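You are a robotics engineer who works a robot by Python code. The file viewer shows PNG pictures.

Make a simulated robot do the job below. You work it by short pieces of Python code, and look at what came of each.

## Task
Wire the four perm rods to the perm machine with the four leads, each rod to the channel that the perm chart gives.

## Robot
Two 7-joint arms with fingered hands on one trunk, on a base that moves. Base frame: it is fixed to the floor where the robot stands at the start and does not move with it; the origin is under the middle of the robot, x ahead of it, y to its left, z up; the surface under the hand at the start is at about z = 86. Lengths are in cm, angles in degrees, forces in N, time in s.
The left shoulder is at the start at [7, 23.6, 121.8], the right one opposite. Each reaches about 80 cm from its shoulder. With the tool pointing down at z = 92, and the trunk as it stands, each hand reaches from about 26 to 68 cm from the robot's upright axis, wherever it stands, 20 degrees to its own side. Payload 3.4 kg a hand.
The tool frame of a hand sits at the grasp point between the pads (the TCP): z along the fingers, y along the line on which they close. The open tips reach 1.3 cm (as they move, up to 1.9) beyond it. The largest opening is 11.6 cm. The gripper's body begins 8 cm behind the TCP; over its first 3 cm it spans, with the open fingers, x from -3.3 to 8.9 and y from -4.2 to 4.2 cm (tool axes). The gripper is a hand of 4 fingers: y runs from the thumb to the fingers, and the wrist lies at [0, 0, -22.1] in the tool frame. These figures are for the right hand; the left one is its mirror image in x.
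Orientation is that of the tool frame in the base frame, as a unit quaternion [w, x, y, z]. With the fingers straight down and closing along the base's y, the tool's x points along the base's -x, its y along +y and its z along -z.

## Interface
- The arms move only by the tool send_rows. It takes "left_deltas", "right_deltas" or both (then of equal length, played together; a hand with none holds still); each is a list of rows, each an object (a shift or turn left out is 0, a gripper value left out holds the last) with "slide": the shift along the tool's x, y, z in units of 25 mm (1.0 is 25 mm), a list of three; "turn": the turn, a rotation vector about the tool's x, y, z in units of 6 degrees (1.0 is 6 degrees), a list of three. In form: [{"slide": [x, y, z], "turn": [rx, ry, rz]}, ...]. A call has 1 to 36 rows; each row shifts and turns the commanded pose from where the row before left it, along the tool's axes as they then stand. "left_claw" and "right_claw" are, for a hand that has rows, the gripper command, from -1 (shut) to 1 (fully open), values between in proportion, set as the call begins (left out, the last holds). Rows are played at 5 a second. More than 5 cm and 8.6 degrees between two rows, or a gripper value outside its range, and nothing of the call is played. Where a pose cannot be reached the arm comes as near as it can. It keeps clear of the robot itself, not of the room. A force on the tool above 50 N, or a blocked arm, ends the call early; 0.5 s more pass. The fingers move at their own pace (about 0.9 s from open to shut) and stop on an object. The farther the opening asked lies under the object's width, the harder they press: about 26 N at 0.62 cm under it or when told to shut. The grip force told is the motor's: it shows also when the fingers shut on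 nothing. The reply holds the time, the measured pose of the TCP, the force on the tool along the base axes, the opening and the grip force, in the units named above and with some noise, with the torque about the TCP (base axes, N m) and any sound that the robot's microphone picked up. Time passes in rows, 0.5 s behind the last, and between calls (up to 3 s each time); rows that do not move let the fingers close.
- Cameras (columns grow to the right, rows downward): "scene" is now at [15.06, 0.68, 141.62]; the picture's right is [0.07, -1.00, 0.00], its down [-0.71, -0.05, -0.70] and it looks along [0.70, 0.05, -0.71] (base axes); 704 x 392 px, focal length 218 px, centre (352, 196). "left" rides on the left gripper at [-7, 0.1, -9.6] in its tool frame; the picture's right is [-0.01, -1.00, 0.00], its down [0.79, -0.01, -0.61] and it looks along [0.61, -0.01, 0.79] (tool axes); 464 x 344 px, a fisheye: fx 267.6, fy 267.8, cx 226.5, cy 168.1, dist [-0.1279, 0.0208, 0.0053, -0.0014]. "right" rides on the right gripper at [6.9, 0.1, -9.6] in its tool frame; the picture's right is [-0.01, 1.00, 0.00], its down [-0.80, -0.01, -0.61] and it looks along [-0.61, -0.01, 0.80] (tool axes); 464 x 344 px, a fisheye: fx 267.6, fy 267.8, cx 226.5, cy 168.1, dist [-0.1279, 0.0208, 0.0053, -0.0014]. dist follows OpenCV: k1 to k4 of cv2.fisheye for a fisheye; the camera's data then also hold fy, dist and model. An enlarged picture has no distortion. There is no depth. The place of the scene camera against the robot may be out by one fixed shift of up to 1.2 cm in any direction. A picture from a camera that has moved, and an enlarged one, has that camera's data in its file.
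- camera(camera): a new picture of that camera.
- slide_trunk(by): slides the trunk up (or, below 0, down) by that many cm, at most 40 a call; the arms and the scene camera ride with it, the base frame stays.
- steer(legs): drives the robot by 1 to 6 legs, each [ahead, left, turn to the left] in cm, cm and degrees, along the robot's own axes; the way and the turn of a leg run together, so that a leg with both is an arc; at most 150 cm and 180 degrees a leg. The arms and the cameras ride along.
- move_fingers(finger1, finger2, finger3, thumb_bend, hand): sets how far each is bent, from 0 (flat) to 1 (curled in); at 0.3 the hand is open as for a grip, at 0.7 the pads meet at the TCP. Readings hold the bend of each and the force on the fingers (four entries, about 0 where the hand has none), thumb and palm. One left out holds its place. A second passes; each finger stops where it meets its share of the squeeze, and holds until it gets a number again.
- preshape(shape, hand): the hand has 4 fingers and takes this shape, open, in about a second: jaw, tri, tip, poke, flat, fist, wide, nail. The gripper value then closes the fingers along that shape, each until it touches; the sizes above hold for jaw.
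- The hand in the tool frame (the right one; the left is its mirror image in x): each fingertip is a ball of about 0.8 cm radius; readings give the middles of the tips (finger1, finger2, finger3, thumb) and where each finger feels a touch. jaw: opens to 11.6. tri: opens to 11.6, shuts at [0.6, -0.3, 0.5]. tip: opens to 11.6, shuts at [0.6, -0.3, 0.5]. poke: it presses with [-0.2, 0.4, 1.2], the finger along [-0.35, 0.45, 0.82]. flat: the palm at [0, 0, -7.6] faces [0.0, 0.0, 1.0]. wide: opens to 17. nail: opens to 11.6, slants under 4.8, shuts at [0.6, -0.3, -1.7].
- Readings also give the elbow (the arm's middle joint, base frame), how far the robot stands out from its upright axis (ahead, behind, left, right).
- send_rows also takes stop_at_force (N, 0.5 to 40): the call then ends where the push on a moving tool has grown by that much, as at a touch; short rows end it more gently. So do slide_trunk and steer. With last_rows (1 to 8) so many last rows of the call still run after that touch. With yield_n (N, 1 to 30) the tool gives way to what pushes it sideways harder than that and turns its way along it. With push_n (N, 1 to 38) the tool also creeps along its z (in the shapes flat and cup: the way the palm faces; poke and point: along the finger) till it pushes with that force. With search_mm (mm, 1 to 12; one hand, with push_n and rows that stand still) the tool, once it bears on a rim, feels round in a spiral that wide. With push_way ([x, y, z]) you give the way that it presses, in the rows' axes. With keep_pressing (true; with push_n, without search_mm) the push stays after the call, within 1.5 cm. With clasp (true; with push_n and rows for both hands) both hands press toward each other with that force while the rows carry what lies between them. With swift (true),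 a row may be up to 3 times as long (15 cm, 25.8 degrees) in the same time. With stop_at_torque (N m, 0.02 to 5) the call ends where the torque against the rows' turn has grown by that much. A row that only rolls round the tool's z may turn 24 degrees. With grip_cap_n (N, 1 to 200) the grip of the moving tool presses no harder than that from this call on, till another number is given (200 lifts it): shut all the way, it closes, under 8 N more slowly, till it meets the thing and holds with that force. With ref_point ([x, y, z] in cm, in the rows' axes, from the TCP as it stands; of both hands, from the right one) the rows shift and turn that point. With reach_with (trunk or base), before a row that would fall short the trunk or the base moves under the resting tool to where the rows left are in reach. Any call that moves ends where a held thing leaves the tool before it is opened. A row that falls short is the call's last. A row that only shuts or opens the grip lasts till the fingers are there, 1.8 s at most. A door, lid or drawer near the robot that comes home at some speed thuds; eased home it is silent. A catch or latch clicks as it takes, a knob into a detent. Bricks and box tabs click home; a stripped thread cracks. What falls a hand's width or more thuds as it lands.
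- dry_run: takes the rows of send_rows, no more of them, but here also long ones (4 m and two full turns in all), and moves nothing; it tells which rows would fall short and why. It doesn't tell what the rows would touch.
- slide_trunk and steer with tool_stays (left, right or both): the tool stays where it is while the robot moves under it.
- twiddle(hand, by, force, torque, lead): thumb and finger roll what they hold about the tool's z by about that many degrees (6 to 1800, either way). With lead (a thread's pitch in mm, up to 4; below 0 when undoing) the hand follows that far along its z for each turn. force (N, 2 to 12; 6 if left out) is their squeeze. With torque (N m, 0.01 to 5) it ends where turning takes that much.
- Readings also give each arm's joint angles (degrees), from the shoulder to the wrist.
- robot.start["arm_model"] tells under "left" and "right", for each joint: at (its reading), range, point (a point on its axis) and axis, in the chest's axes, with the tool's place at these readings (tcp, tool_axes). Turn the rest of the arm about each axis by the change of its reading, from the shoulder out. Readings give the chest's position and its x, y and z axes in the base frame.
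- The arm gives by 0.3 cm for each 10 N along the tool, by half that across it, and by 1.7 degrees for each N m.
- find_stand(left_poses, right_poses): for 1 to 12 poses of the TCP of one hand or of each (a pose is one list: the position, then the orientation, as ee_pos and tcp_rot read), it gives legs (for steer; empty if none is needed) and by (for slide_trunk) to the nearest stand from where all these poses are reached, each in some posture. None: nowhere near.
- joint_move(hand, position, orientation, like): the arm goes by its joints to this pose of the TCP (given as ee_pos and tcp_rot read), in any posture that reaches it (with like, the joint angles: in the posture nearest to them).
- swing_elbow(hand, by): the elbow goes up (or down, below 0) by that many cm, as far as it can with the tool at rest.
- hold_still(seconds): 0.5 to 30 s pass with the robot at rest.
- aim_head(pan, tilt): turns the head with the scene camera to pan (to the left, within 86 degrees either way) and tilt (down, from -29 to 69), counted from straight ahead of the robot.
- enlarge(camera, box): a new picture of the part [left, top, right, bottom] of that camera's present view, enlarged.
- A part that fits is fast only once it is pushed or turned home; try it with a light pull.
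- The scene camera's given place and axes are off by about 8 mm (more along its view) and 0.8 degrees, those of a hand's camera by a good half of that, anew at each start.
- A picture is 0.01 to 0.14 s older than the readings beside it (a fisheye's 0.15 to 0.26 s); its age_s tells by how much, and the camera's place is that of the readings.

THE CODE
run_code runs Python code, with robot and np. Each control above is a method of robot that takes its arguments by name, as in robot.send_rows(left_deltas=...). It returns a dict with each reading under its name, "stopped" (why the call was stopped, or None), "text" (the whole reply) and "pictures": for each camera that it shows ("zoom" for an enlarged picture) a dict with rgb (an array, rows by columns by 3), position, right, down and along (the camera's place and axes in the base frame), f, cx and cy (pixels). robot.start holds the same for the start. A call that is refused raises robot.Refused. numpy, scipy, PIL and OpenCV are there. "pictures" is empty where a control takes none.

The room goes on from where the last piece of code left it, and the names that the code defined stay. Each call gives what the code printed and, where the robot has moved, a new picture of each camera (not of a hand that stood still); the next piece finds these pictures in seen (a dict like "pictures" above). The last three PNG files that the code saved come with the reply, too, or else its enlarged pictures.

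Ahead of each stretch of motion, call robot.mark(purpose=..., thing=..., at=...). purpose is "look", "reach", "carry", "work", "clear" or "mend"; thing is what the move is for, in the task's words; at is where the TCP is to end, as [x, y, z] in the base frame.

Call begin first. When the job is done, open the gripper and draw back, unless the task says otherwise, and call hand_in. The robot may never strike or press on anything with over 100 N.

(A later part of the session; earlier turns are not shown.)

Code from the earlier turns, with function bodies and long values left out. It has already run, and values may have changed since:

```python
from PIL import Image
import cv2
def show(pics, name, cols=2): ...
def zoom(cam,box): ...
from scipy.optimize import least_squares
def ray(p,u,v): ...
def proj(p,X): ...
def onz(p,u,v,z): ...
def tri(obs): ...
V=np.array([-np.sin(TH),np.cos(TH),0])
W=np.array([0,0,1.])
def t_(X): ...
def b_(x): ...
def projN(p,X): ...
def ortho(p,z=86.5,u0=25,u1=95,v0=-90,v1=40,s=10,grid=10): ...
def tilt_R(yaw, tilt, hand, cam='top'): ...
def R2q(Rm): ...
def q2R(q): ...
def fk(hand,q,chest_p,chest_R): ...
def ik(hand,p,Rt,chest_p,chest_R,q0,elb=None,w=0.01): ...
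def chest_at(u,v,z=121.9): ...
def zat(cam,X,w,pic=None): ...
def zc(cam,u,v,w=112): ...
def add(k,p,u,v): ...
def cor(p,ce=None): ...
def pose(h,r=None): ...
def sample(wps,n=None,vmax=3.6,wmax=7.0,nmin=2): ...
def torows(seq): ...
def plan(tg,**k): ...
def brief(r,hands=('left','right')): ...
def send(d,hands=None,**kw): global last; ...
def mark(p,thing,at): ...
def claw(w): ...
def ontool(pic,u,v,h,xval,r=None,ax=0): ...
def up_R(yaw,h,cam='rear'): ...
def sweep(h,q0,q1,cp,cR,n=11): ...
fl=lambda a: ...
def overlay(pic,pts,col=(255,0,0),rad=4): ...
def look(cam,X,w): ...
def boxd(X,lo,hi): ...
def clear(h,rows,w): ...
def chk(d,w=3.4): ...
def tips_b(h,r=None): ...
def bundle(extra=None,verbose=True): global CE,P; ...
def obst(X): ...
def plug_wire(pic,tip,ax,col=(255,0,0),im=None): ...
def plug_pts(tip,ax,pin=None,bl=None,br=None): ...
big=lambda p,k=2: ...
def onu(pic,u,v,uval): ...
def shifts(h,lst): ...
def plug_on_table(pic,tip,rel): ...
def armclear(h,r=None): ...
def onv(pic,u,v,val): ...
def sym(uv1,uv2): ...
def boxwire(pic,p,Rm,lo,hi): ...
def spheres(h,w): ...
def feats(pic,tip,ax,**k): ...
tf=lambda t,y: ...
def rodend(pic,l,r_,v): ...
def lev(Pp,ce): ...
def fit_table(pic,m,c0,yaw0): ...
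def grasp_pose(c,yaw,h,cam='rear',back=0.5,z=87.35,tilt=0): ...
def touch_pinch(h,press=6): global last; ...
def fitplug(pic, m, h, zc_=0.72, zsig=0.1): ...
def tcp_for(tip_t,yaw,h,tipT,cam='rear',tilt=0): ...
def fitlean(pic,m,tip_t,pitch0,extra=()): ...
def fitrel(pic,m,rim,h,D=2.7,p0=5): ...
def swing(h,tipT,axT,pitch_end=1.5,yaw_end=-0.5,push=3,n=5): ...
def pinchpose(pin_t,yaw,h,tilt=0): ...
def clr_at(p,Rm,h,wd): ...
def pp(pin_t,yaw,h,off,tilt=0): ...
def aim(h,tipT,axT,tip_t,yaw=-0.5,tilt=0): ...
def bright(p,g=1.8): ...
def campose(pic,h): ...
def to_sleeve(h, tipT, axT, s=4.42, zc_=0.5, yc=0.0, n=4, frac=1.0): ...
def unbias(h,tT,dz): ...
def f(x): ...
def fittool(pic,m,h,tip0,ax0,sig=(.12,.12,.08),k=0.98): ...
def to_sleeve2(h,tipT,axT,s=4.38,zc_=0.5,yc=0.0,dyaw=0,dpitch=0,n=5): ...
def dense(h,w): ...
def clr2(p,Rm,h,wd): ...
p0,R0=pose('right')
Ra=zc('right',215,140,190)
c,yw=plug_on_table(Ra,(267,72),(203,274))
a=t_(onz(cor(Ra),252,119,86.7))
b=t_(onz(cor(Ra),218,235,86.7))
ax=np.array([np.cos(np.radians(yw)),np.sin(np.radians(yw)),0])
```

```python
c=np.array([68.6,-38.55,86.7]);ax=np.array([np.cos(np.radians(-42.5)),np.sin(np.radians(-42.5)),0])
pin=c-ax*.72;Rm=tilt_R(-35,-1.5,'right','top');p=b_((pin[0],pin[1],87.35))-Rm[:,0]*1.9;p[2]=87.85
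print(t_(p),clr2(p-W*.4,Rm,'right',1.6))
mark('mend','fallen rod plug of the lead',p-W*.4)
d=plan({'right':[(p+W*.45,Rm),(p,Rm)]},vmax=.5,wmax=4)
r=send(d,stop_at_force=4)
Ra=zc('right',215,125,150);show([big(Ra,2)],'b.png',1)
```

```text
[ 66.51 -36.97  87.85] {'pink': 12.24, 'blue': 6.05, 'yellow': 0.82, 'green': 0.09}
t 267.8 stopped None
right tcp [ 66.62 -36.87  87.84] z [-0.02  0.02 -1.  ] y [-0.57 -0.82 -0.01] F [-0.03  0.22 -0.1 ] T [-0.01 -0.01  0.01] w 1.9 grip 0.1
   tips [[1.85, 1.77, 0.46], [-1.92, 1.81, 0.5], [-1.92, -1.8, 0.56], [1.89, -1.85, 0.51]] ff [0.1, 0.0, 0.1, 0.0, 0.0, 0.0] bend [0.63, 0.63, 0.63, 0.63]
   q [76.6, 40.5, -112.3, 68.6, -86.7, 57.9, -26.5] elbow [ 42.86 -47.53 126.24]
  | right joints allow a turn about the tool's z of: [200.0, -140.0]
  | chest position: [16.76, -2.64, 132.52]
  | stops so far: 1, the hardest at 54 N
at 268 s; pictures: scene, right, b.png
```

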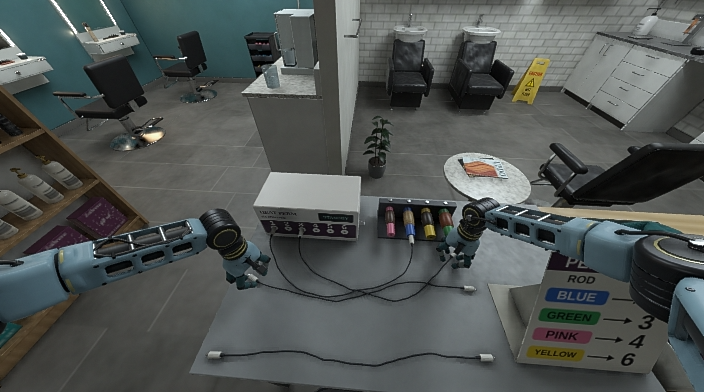

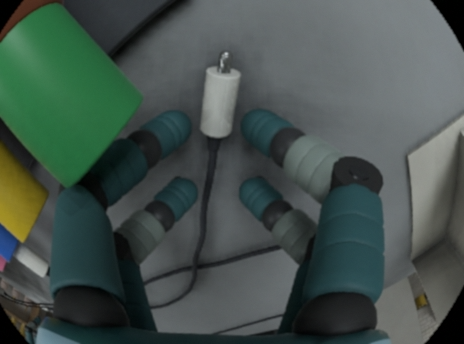

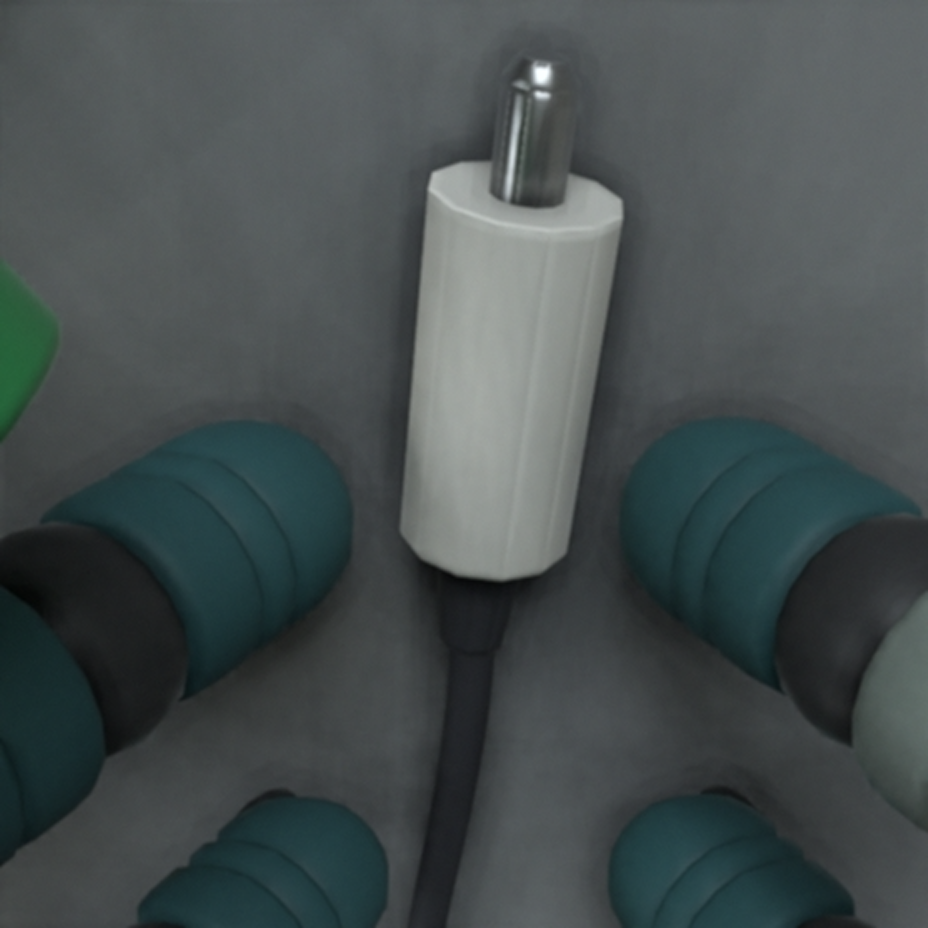

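```python
Rm=pose('right')[1];dn=Rm.T@(-W)
rows=[{'slide':fl((np.array([0,.02,0])+dn*.1)/2.5)}]*2+[{'slide':fl(dn*.11/2.5)}]*5
r=send({'right_deltas':rows},right_claw=claw(1.62),stop_at_force=3.5)
r=send({'right_deltas':[{}]*3},push_n=6)
last=r=robot.move_fingers(finger1=0.725,thumb_bend=0.72,hand='right');brief(r,['right'])
R_tab=zc('right',215,125,150);show([big(R_tab,2)],'b.png',1)
```

```text
t 269.8 stopped stopped in row 7 (right hand): the force on the tool changed by as much as was asked; the commanded pose now lies on the row's line, as far along as the tool got
right tcp [ 66.52 -36.92  87.44] z [-0.02  0.02 -1.  ] y [-0.57 -0.82 -0.01] F [-0.22 -0.03  1.2 ] T [ 0.01 -0.03 -0.05] w 1.57 grip 0.1
   tips [[1.86, 1.59, 0.49], [-1.93, 1.54, 0.52], [-1.9, -1.64, 0.49], [1.88, -1.6, 0.58]] ff [1.0, 0.0, 0.1, 0.0, 0.8, 0.1] bend [0.64, 0.64, 0.65, 0.65]
   q [76.1, 40.2, -112.3, 68.0, -86.8, 57.5, -26.6] elbow [ 43.37 -47.28 125.83]
  | right_touch: [[2.34, 1.76, 1.44], -, -, [2.43, -1.7, 1.39]]
  | right joints allow a turn about the tool's z of: [200.0, -140.0]
  | chest position: [16.73, -2.64, 132.51]
  | stops so far: 1, the hardest at 54 N
  | stopped in row 7 (right hand): the force on the tool changed by as much as was asked; the commanded pose now lies on the row's line, as far along as the tool got
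t 270.5 stopped None
right tcp [ 66.53 -36.98  87.42] z [-0.02  0.02 -1.  ] y [-0.57 -0.82 -0.01] F [-1.52 -0.42  6.1 ] T [-0.13 -0.08 -0.04] w 1.71 grip 0.1
   tips [[1.88, 1.62, 0.42], [-1.93, 1.54, 0.52], [-1.9, -1.64, 0.49], [1.78, -1.74, 0.41]] ff [4.1, 0.0, 0.1, 0.0, 1.7, 0.0] bend [0.65, 0.64, 0.65, 0.64]
   q [76.0, 40.1, -112.2, 67.7, -86.7, 57.4, -26.9] elbow [ 43.37 -47.28 125.83]
  | left_mean force: [0.21, 0.14, -0.27]
  | right_mean force: [-0.64, -0.29, 2.82]
  | right_touch: [[2.3, 1.69, 1.37], -, -, [2.35, -1.77, 1.43]]
  | right joints allow a turn about the tool's z of: [200.0, -140.0]
  | chest position: [16.55, -2.77, 132.52]
  | stops so far: 1, the hardest at 54 N
t 271.4 stopped None
right tcp [ 66.66 -36.84  87.58] z [-0.01  0.02 -1.  ] y [-0.57 -0.82 -0.01] F [-0.23  1.77  8.9 ] T [-0.03 -0.19  0.02] w 1.01 grip 8.6
   tips [[1.95, 1.51, 0.59], [-1.93, 1.54, 0.52], [-1.9, -1.64, 0.49], [1.9, -1.02, 0.61]] ff [5.6, 0.1, 0.0, 0.0, 11.7, 0.0] bend [0.65, 0.64, 0.65, 0.7]
   q [76.2, 40.2, -112.3, 68.2, -87.2, 57.1, -26.3] elbow [ 43.37 -47.28 125.83]
  | left_mean force: [0.13, 0.14, -0.01]
  | right_mean force: [0.28, 1.05, 7.87]
  | right_touch: [[2.01, 0.96, 0.78], -, -, [2.01, -0.84, 1.01]]
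  | chest position: [16.61, -2.57, 132.61]
  | stops so far: 1, the hardest at 54 N
at 271 s; pictures: scene, right, b.png
```

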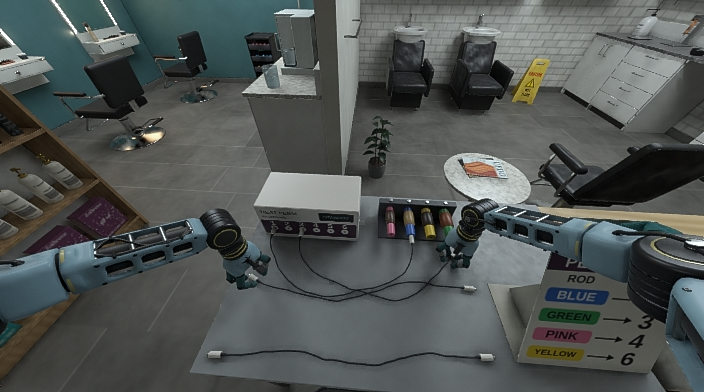

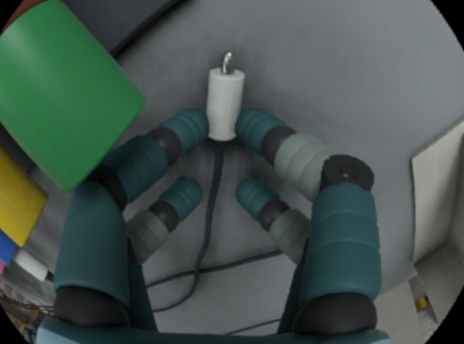

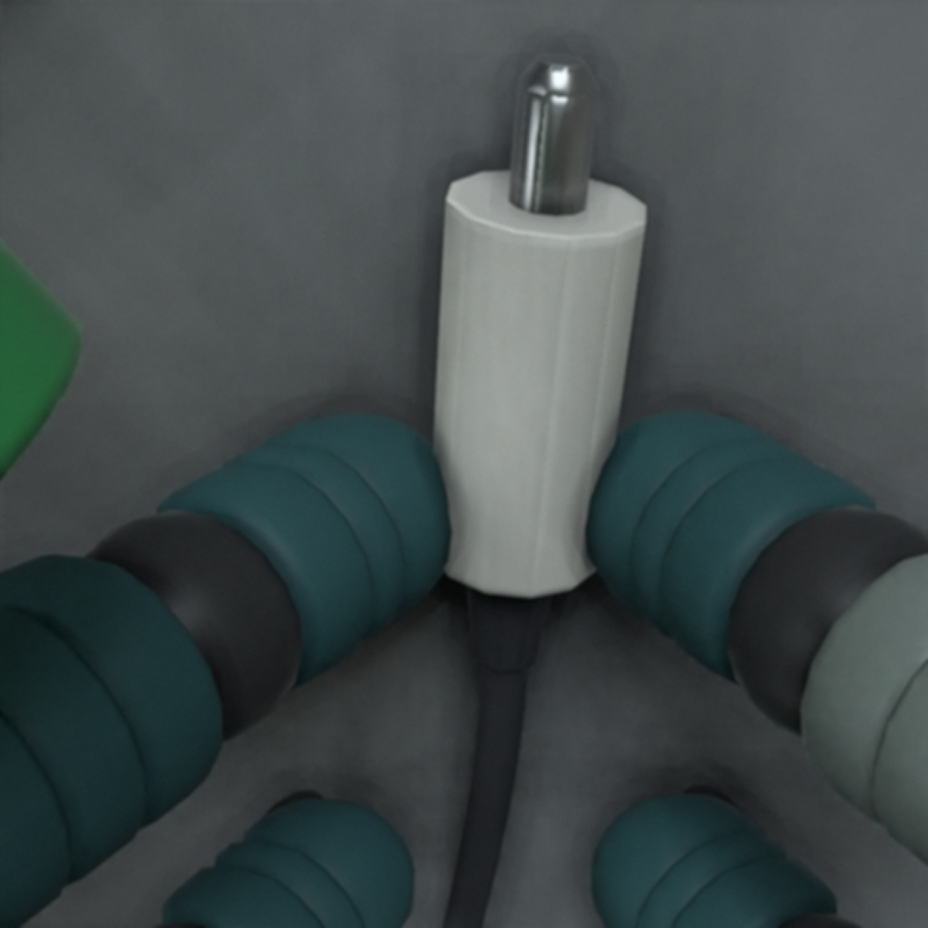

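```python
mark('carry','lead (rod plug) to the green rod',b_((65.3,-36.7,89)))
r=send({'right_deltas':shifts('right',[(-.03,0,.12),(-.08,.02,.15),(-.25,.05,.35),(-.4,.08,.5),(-.4,.08,.45)])})
Ra=zc('right',215,125,150);show([big(Ra,2)],'b.png',1)
```

```text
t 272.8 stopped None
right tcp [ 65.37 -36.72  88.67] z [-0.02  0.01 -1.  ] y [-0.57 -0.82 -0.  ] F [ 0.38 -0.13  1.3 ] T [-0.05  0.02  0.  ] w 1.02 grip 4.0
   tips [[1.95, 1.51, 0.59], [-1.93, 1.54, 0.52], [-1.9, -1.64, 0.49], [1.84, -0.99, 0.64]] ff [4.4, 0.1, 0.1, 0.1, 4.5, 0.1] bend [0.65, 0.64, 0.65, 0.7]
   q [78.4, 43.6, -113.0, 74.8, -88.9, 58.2, -22.9] elbow [ 42.21 -48.72 127.23]
  | right_touch: [[1.91, 0.83, 0.83], -, -, [1.82, -0.45, 0.79]]
  | right joints allow a turn about the tool's z of: [190.0, -140.0]
  | chest position: [16.59, -2.71, 132.57]
  | stops so far: 1, the hardest at 54 N
at 273 s; pictures: scene, right, b.png
```

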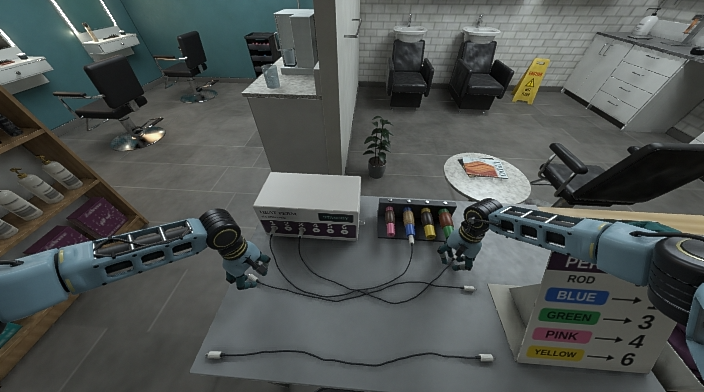

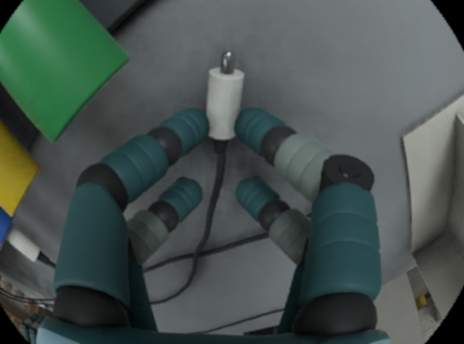

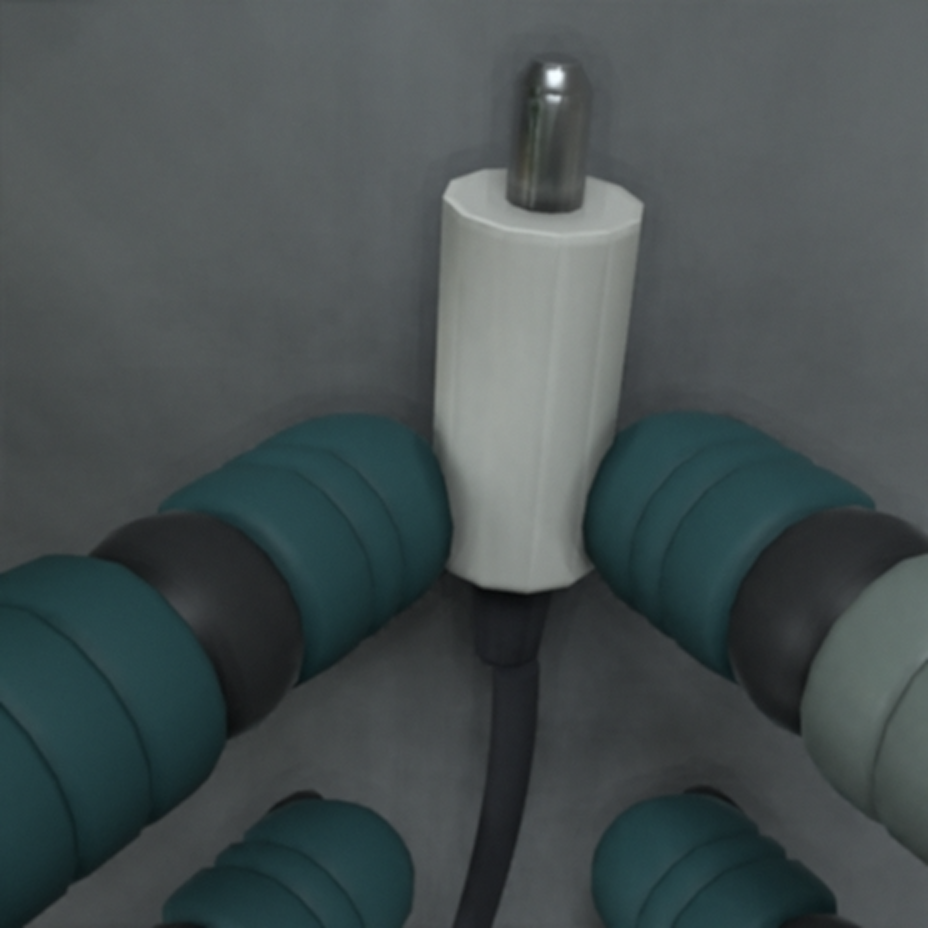

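```python
m0=dict(pin_v=29,pin_u=279,front_v=85,front_w=118,front_l=223,front_r=323.5,back_v=298.5,rel_v=336,rel_u=253)
m1=dict(pin_v=28.5,pin_u=277,front_v=84,front_w=117,front_l=221.5,front_r=322,back_v=296,rel_v=333,rel_u=253.5)
t0,a0=fittool(R_tab,m0,'right',np.array([5,.6,.7]),np.array([1,.1,0]),sig=(1,1,1))
tR,aR=fittool(Ra,m1,'right',np.array([5,.6,.7]),np.array([1,.1,0]),sig=(1,1,1))
print('z at pinch',t0[2]-a0[2]*(t0[0]-1.9),tR[2]-aR[2]*(tR[0]-1.9))
```

```text
tipT [5.05 0.6  0.72] axT [ 0.99  0.1  -0.01] world pitch -0.7 yaw -40.8 res [ 0.8  0.2 -0.6 -0.5 -0.2  0.   0.3 -0.   0.1  0.   0.   0. ]
  tip [ 70.38 -40.25  86.7 ] sleeve in tool [0.77 0.17 0.76] sleeve [ 67.13 -37.45  86.76]
tipT [4.98 0.61 0.77] axT [ 1.    0.1  -0.01] world pitch -0.6 yaw -40.6 res [ 0.7  0.1 -0.7 -0.4  0.  -0.2  0.3  0.1  0.1 -0.   0.   0.1]
  tip [ 69.1  -40.12  87.68] sleeve in tool [0.7  0.19 0.83] sleeve [ 65.83 -37.33  87.72]
z at pinch 0.7516316307431729 0.8125945223058876
at 273 s; pictures: fit.png
```

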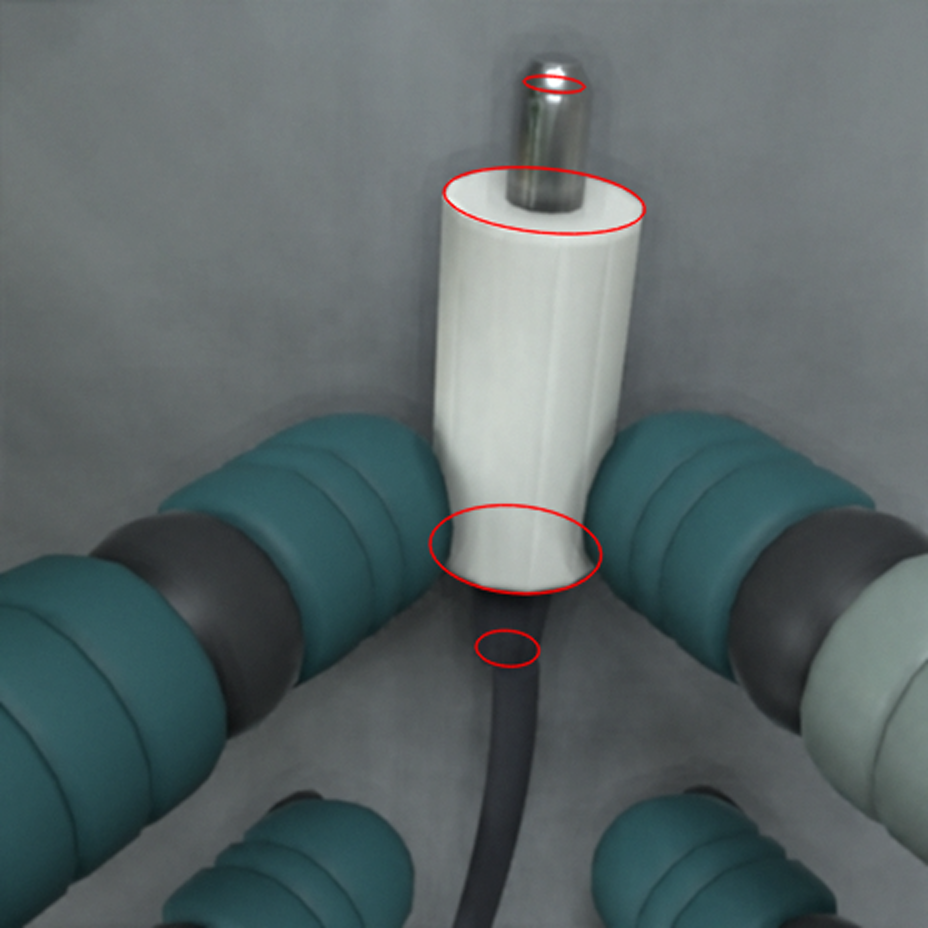

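```python
wr=[aim('right',tR,aR,(69.2,-38.9,89.8),-24,-1),aim('right',tR,aR,(69.6,-37.2,91.4),-5,0),aim('right',tR,aR,(70.7,-36.93,91.5),-0.5,0)]
d=plan({'right':wr},vmax=1.3,wmax=6);chk(d,1.8)
mark('carry','lead (rod plug) to the green rod',wr[-1][0])
d['right_deltas']+=[{}]
r=send(d);print(t_(wr[-1][0]))
Ra=zc('right',222,75,150);show([big(Ra,2)],'b.png',1)
```

```text
right 10 rows; clearance {'rods': (0.6, 'knuckle', 0), 'rack': (9.4, 'camera', 0), 'chart': (9.4, 'knuckle', 7), 'table': (1.5, 'tip', 0)}
every row is in reach
t 275.4 stopped None
right tcp [ 65.73 -36.91  92.43] z [-0. -0. -1.] y [ 0.09 -1.    0.  ] F [ 0.17  1.1  -0.3 ] T [-0.01 -0.01 -0.01] w 1.02 grip 4.1
   tips [[1.95, 1.51, 0.59], [-1.93, 1.54, 0.52], [-1.9, -1.64, 0.49], [1.84, -0.99, 0.64]] ff [4.3, 0.1, 0.0, 0.0, 4.4, 0.0] bend [0.65, 0.64, 0.65, 0.7]
   q [82.4, 46.6, -111.7, 80.3, -90.9, 62.4, -60.1] elbow [ 41.9  -49.97 128.83]
  | right_touch: [[1.84, 0.94, 0.8], -, -, [1.7, -0.39, 0.86]]
  | right joints allow a turn about the tool's z of: [230.0, -110.0]
  | chest position: [16.62, -2.71, 132.57]
  | stops so far: 1, the hardest at 54 N
[ 65.68 -36.76  92.27]
at 275 s; pictures: scene, right, b.png
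```

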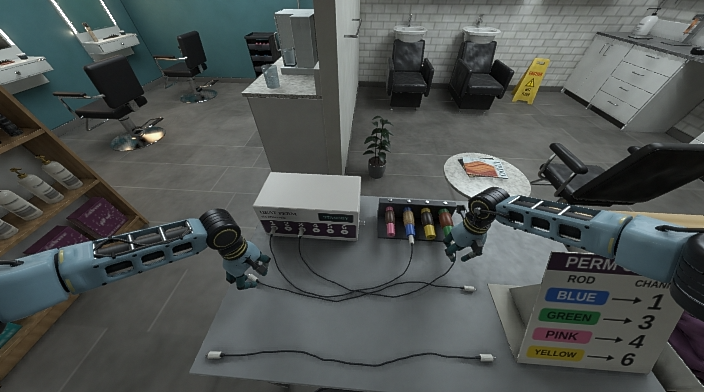

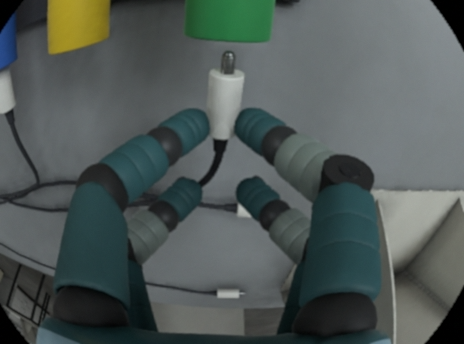

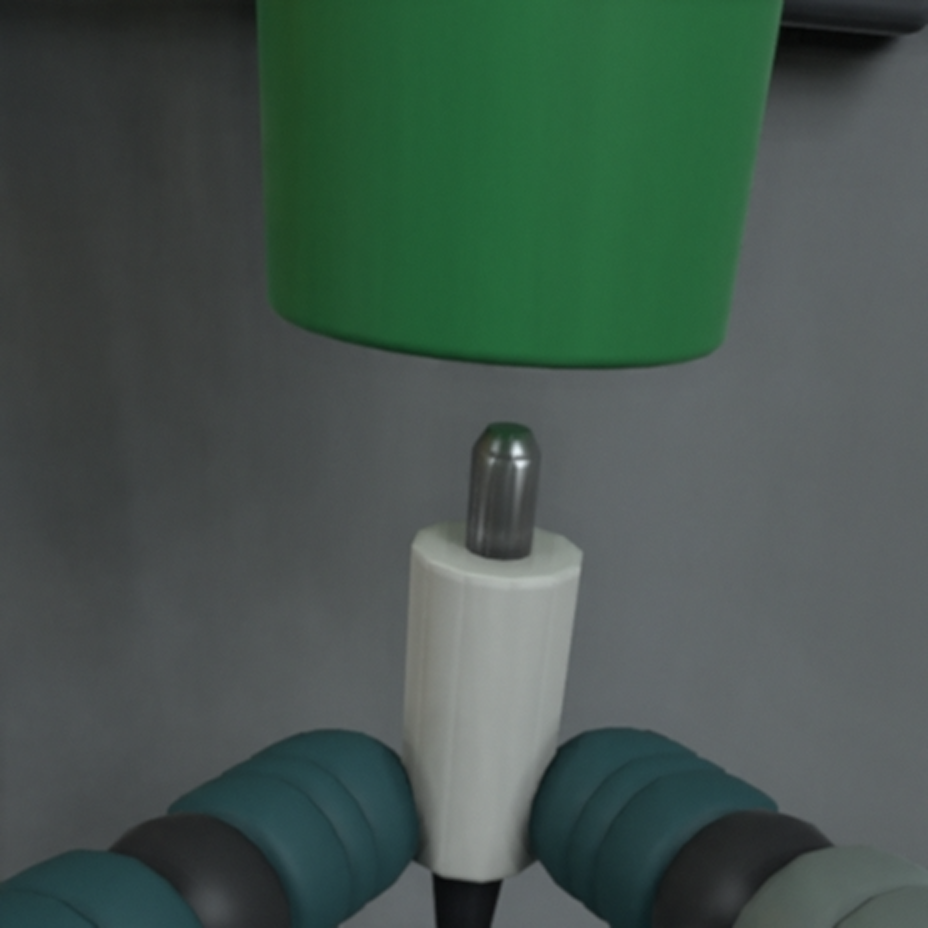

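```python
def rodfit(pic,l,r_,vb,D):
    q=cor(pic);t=np.linspace(0,2*np.pi,720)[:,None];ring=np.cos(t)*V+np.sin(t)*W
    def f(x):
        Q=projN(q,b_(x)+ring*D/2);return [Q[:,0].min()-l,Q[:,0].max()-r_,Q[:,1].max()-vb]
    o=least_squares(f,[71.5,t_(pic['position'])[1],91.47]);print('face',o.x);return o.x
Ra=zc('right',222,75,150)
tR,aR=fittool(Ra,dict(pin_v=210.5,pin_u=253.5,front_v=260.5,front_w=290,front_l=205.5,front_r=291.5,back_v=441.5),'right',tR,aR,sig=(.3,.3,.1))
fc=rodfit(Ra,135,363.5,184,3.25)
```

```text
tipT [5.01 0.64 0.7 ] axT [ 1.    0.1  -0.02] world pitch 1.0 yaw -0.7 res [ 2.2 -0.1 -1.2 -1.6  0.1  0.1  0.4  0.1  0.1 -0.8]
  tip [ 70.9  -37.03  91.72] sleeve in tool [0.74 0.22 0.78] sleeve [ 66.6  -36.98  91.64]
face [ 71.59 -36.93  91.69]
at 275 s; pictures: fit.png
```

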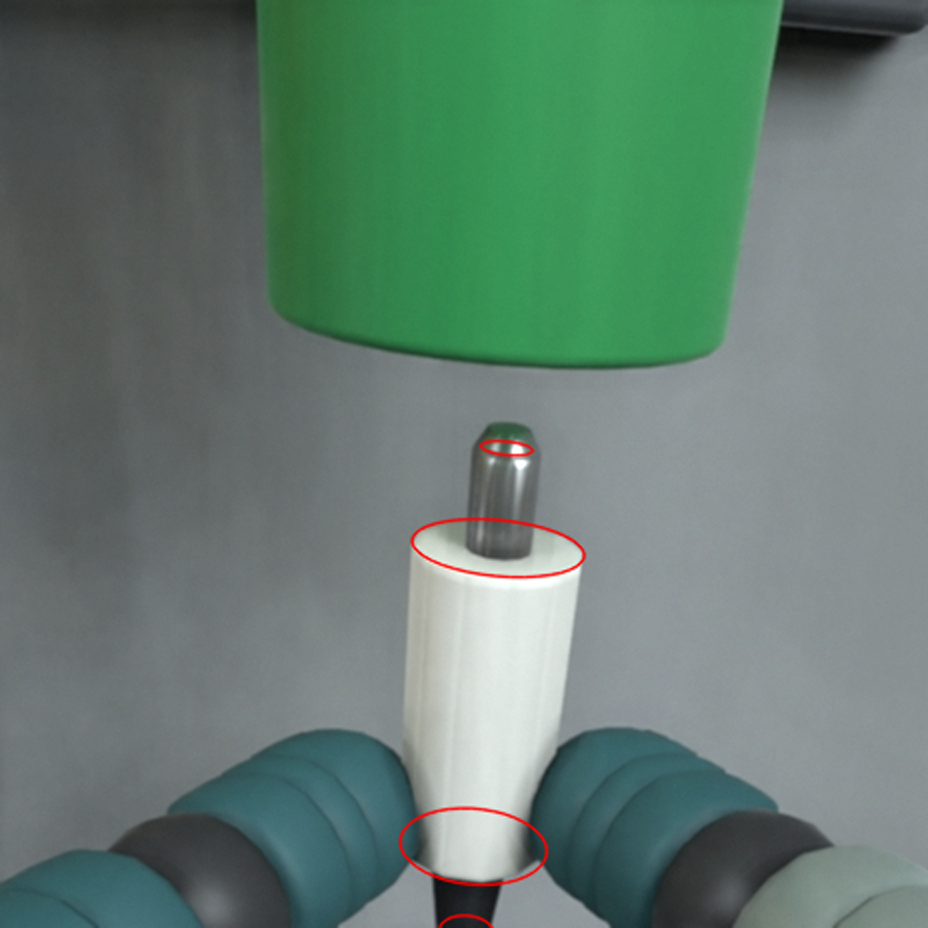

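```python
mark('work','lead into the green rod',pose('right')[0]+b_((.9,.1,-.16)))
r=send({'right_deltas':shifts('right',[(.14,.05,-.08),(.14,.05,-.08),(.1,0,0)]+[(.07,0,0)]*10)},stop_at_force=2.3)
Ra=zc('right',222,75,150);show([big(Ra,2)],'b.png',1);print(t_(campose(Ra,'right')[0]))
S3=look('scene',b_((71.5,-36.9,91.5)),58);im=np.clip(S3['rgb'][150:240,290:410].astype(float)*2.2,0,255).astype(np.uint8)
Image.fromarray(cv2.resize(im,None,fx=8,fy=8,interpolation=cv2.INTER_CUBIC)).save('a.png')
```

```text
t 278.5 stopped stopped in row 13 (right hand): the force on the tool changed by as much as was asked; the commanded pose now lies on the row's line, as far along as the tool got
right tcp [ 66.61 -36.77  92.15] z [-0. -0. -1.] y [ 0.08 -1.    0.  ] F [-1.03  0.99 -1.1 ] T [-0.01 -0.01 -0.02] w 0.97 grip 3.9
   tips [[1.95, 1.51, 0.59], [-1.93, 1.54, 0.52], [-1.9, -1.64, 0.49], [1.84, -0.99, 0.64]] ff [4.3, 0.1, 0.0, 0.0, 4.0, 0.1] bend [0.65, 0.64, 0.65, 0.7]
   q [81.8, 44.8, -111.2, 77.4, -90.2, 62.5, -61.2] elbow [ 42.65 -49.28 128.55]
  | right_touch: [[1.83, 0.94, 0.69], -, -, [1.84, -0.32, 0.79]]
  | right joints allow a turn about the tool's z of: [230.0, -110.0]
  | chest position: [16.6, -2.71, 132.57]
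  | stops so far: 1, the hardest at 54 N
  | stopped in row 13 (right hand): the force on the tool changed by as much as was asked; the commanded pose now lies on the row's line, as far along as the tool got
[ 66.65 -36.7   92.21]
at 278 s; pictures: scene, right, b.png, a.png
```

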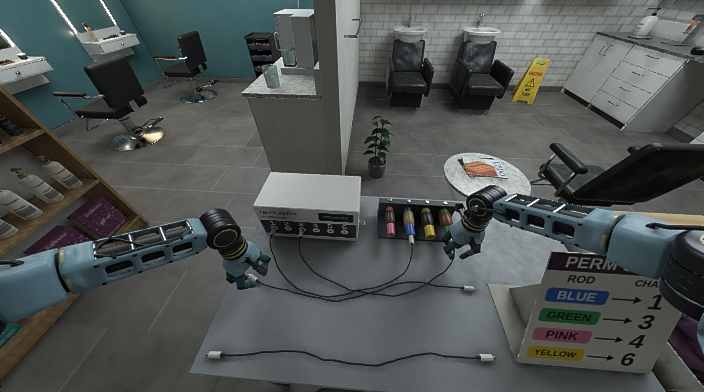

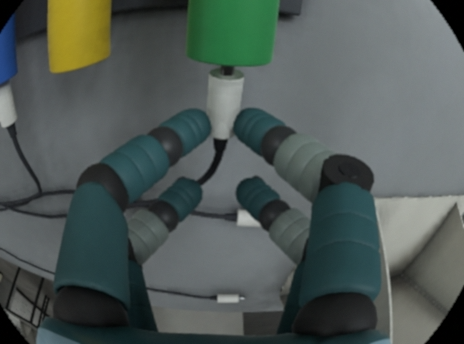

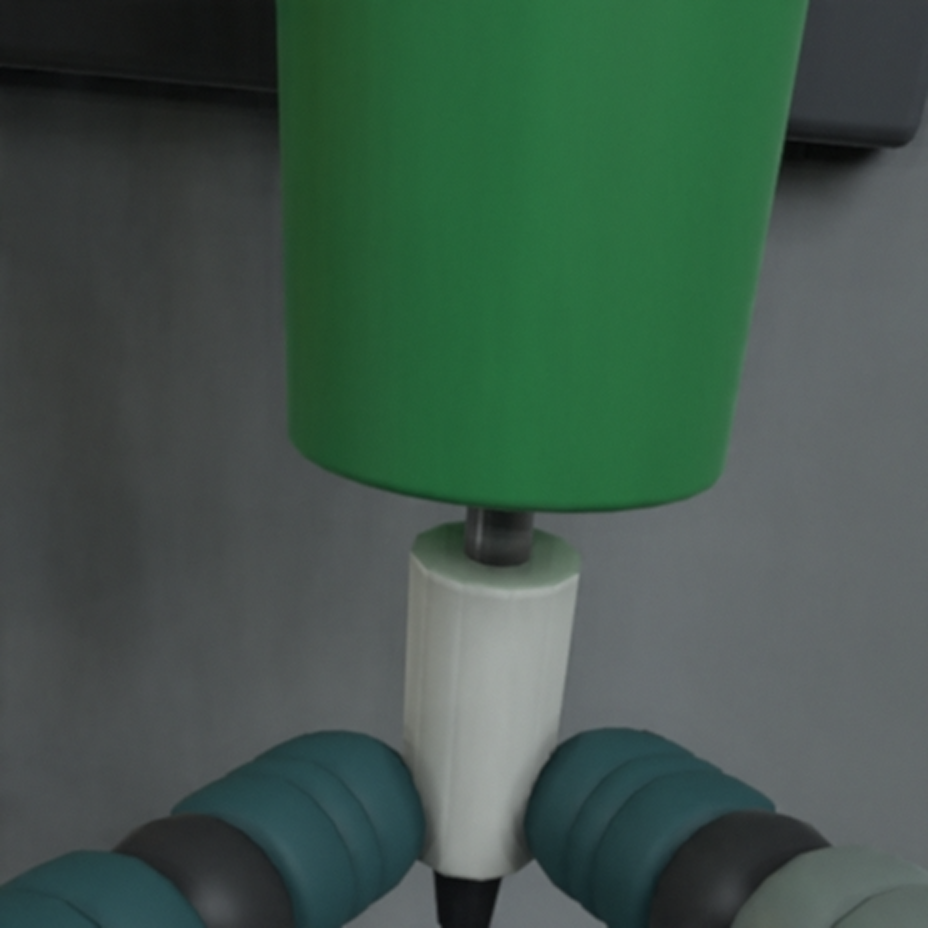

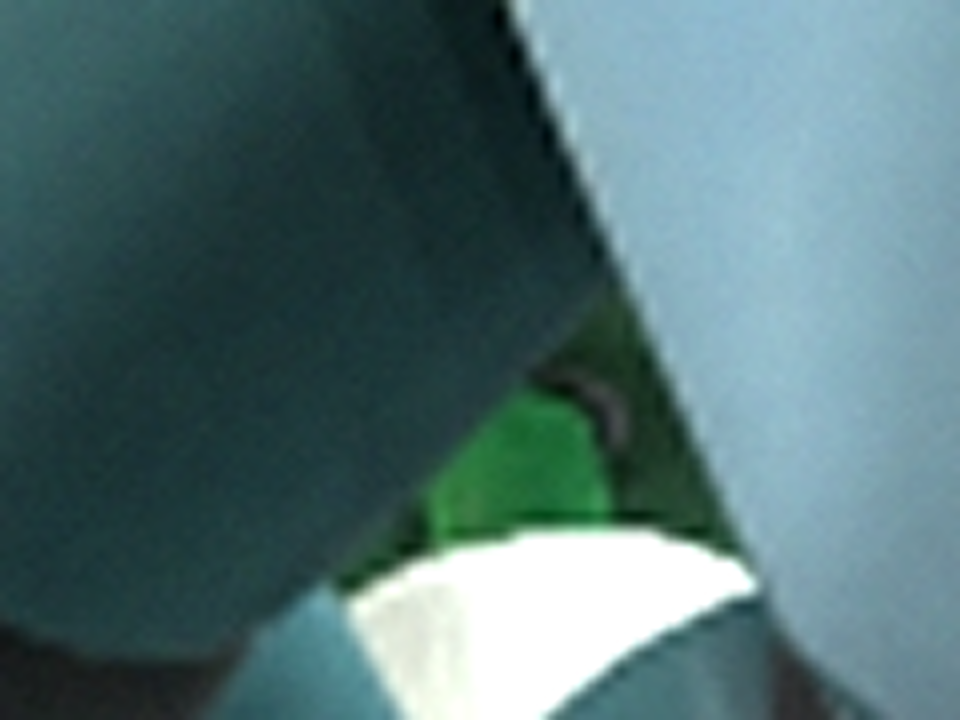

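```python
tR,aR=fittool(Ra,dict(front_v=260.5,front_w=295.5,front_l=205,front_r=290.5,back_v=440),'right',tR,aR,sig=(.15,.15,.1))
def swing2(h,tipT,axT,pitch_end,yaw_end,fwd=0.0,n=5,**kw):
    Rm=pose(h)[1];pe,ye=np.radians([pitch_end,yaw_end]);want=Rm.T@b_((np.cos(pe)*np.cos(ye),np.cos(pe)*np.sin(ye),np.sin(pe)))
    c=np.cross(axT,want);rv=np.degrees(np.arcsin(np.linalg.norm(c)))*c/np.linalg.norm(c);print('swing',rv)
    w=np.minimum(np.arange(n)+.6,n-np.arange(n)-.4).clip(0,1.2);w/=w.sum()
    return send({h+'_deltas':[{'turn':fl(rv*k/6),'slide':fl(axT*fwd*k/2.5)} for k in w]},ref_point=fl(tipT),**kw)
r=swing2('right',tR-aR*.1,aR,21,-6,fwd=.12)
Rb=zc('right',222,75,150);show([big(Rb,2)],'b.png',1)
```

```text
tipT [4.94 0.62 0.69] axT [ 0.99  0.07 -0.1 ] world pitch 5.3 yaw 0.7 res [-0.1 -0.   0.1 -0.1  0.1 -0.5 -0.1 -0. ]
  tip [ 71.62 -36.91  91.5 ] sleeve in tool [0.67 0.32 1.1 ] sleeve [ 67.34 -36.96  91.1 ]
swing [-0.51 15.72  6.37]
t 280.0 stopped None
right tcp [ 66.68 -36.2   90.88] z [ 0.26  0.   -0.96] y [-0.02 -1.   -0.01] F [-2.28 -0.48 -1.4 ] T [-0.02  0.05  0.  ] w 0.96 grip 4.1
   tips [[1.95, 1.51, 0.59], [-1.93, 1.54, 0.52], [-1.9, -1.64, 0.49], [1.84, -0.99, 0.64]] ff [4.3, 0.0, 0.1, 0.0, 3.9, 0.1] bend [0.65, 0.64, 0.65, 0.7]
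   q [80.7, 52.2, -114.2, 92.0, -112.1, 48.3, -37.0] elbow [ 39.72 -51.75 128.62]
  | right_touch: [[1.92, 0.89, 0.69], -, -, [1.79, -0.42, 0.8]]
  | right joints allow a turn about the tool's z of: [220.0, -140.0]
  | chest position: [16.56, -2.74, 132.57]
  | stops so far: 1, the hardest at 54 N
at 280 s; pictures: scene, right, fit.png, b.png
```

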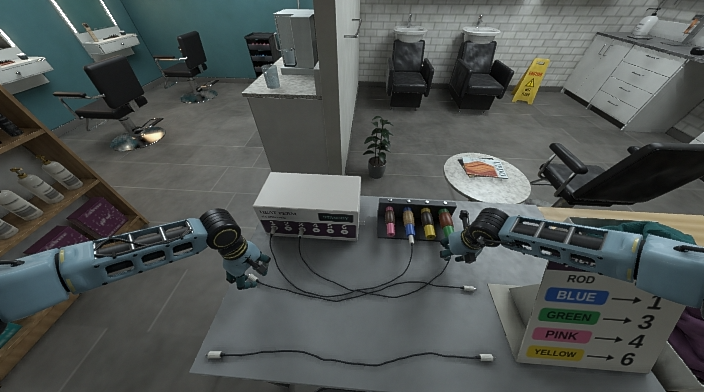

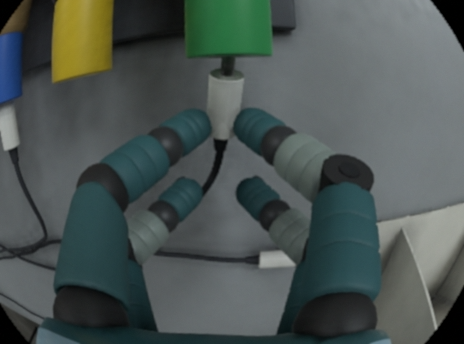

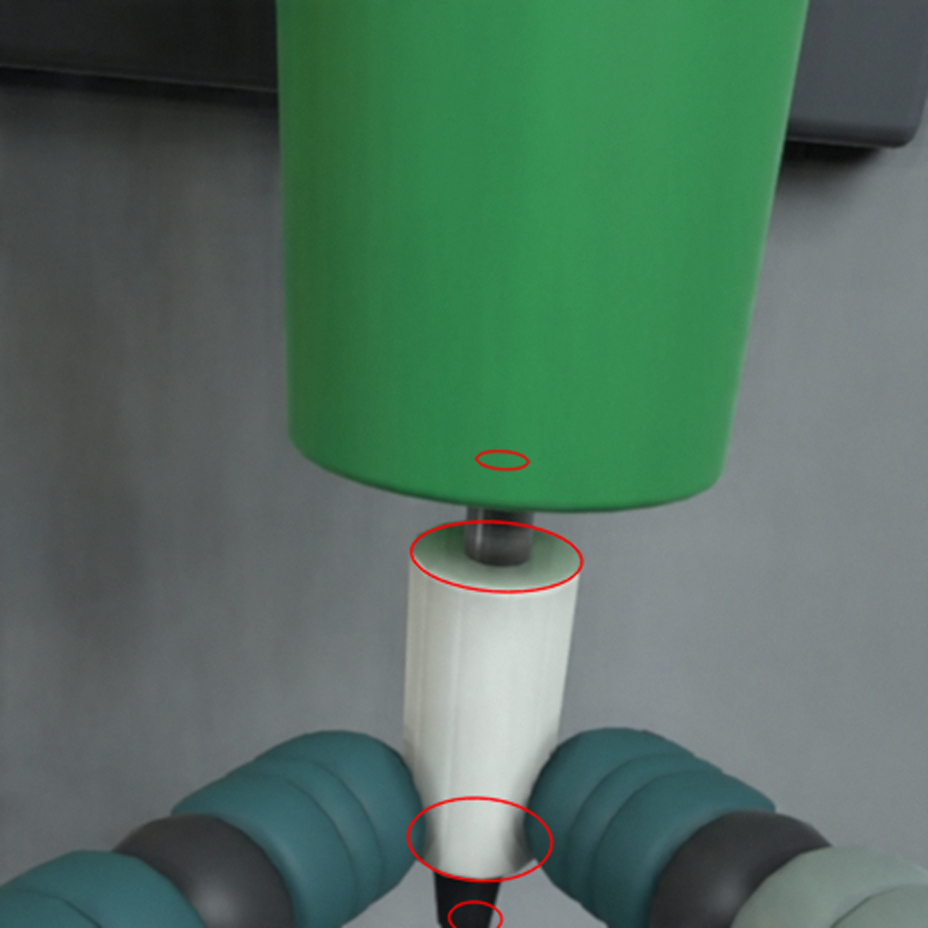

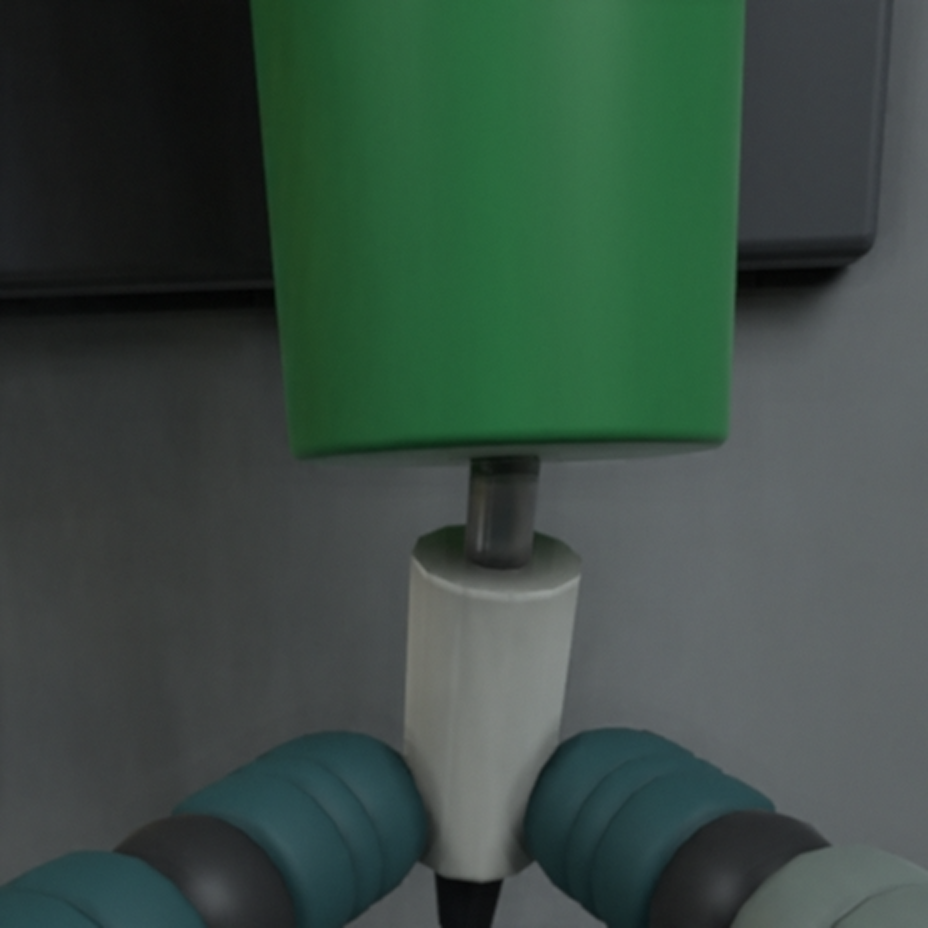

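```python
r=send({'right_deltas':[{}]*2},right_claw=claw(2.7))
Ra=zc('right',222,95,170);show([big(Ra,2)],'b.png',1)
```

```text
t 281.3 stopped None
right tcp [ 66.74 -36.28  90.74] z [ 0.27 -0.   -0.96] y [-0.02 -1.   -0.01] F [-0.25  0.51 -1.1 ] T [ 0.02 -0.02 -0.01] w 2.7 grip 0.1
   tips [[1.92, 2.2, 0.54], [-1.91, 2.16, 0.5], [-1.86, -2.2, 0.53], [1.8, -2.15, 0.44]] ff [0.1, 0.1, 0.1, 0.1, 0.0, 0.0] bend [0.6, 0.6, 0.61, 0.61]
   q [80.7, 52.2, -114.2, 92.1, -112.3, 48.2, -36.9] elbow [ 39.72 -51.75 128.62]
  | left_mean force: [0.13, -0.33, 0.11]
  | right_mean force: [-0.62, -0.33, -0.5]
  | right joints allow a turn about the tool's z of: [220.0, -140.0]
  | chest position: [16.61, -2.71, 132.57]
  | stops so far: 1, the hardest at 54 N
at 281 s; pictures: scene, right, b.png
```

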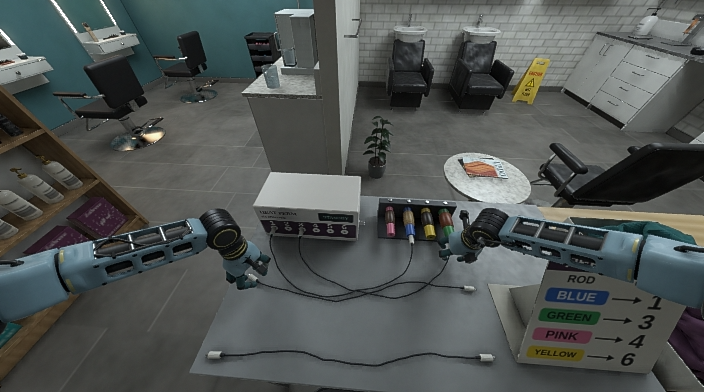

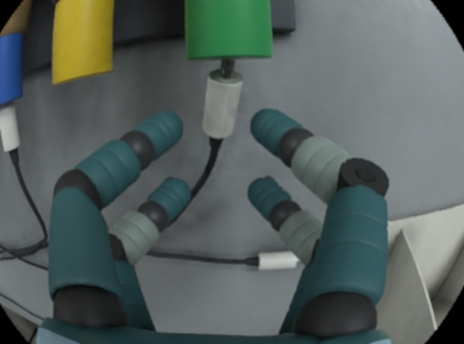

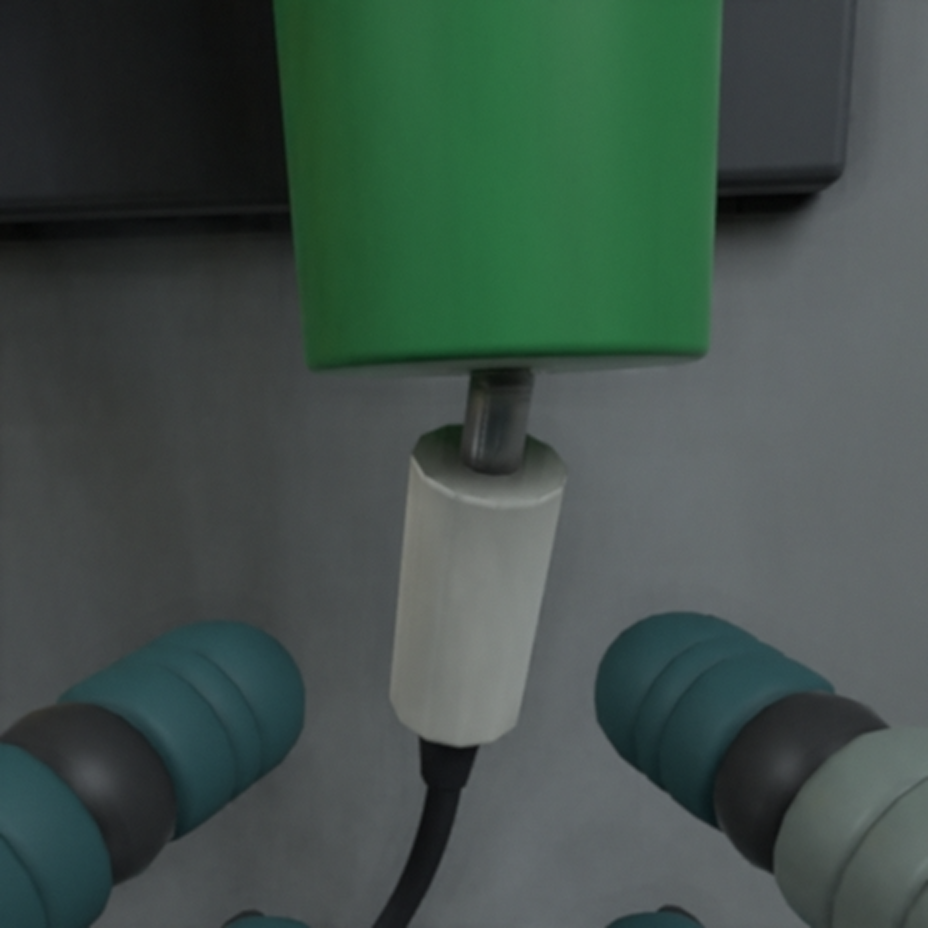

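```python
Ra=zc('right',222,95,170)
m=dict(front_v=211.5,front_w=253,front_l=205.5,front_r=283.5,back_v=373.5,back_l=194.5,back_r=260,rel_v=395,rel_u=221.5)
tT,aT=fittool(Ra,m,'right',np.array([4.82,.64,.66]),np.array([.96,.14,-.22]),sig=(.15,.12,.08))
d,at,R2=to_sleeve2('right',tT,aT,s=4.42,dyaw=-3.5,dpitch=-2,zc_=0.4)
chk(d,2.7);print(clr2(at,R2,'right',2.7))
p_prev,R_prev=pose('right');tP=R2.T@(p_prev+R_prev@tT-at);aP=R2.T@R_prev@aT;print('predicted',tP,aP)
```

```text
tipT [4.78 0.65 0.64] axT [ 0.97  0.15 -0.18] world pitch 25.8 yaw -11.1 res [ 0.2 -0.4  0.2 -0.1  0.5 -0.1 -0.7 -0.5  0.6 -0.3  0.1 -0.3]
  tip [ 71.55 -37.01  91.46] sleeve in tool [0.6  0.01 1.43] sleeve [ 67.75 -36.27  89.59]
to [ 65.76 -35.8   89.07] yaw -14.6 tilt 23.8
right 5 rows; clearance {'rods': (2.1, 'tip', 0), 'chart': (7.6, 'wrist', 0), 'table': (1.0, 'tip', 4)}
every row is in reach
{'pink': 11.53, 'blue': 5.6, 'yellow': 2.77, 'green': 2.91}
predicted [ 6.31 -0.24  0.24] [ 1.   -0.05 -0.04]
at 281 s; pictures: scene, fit.png
```

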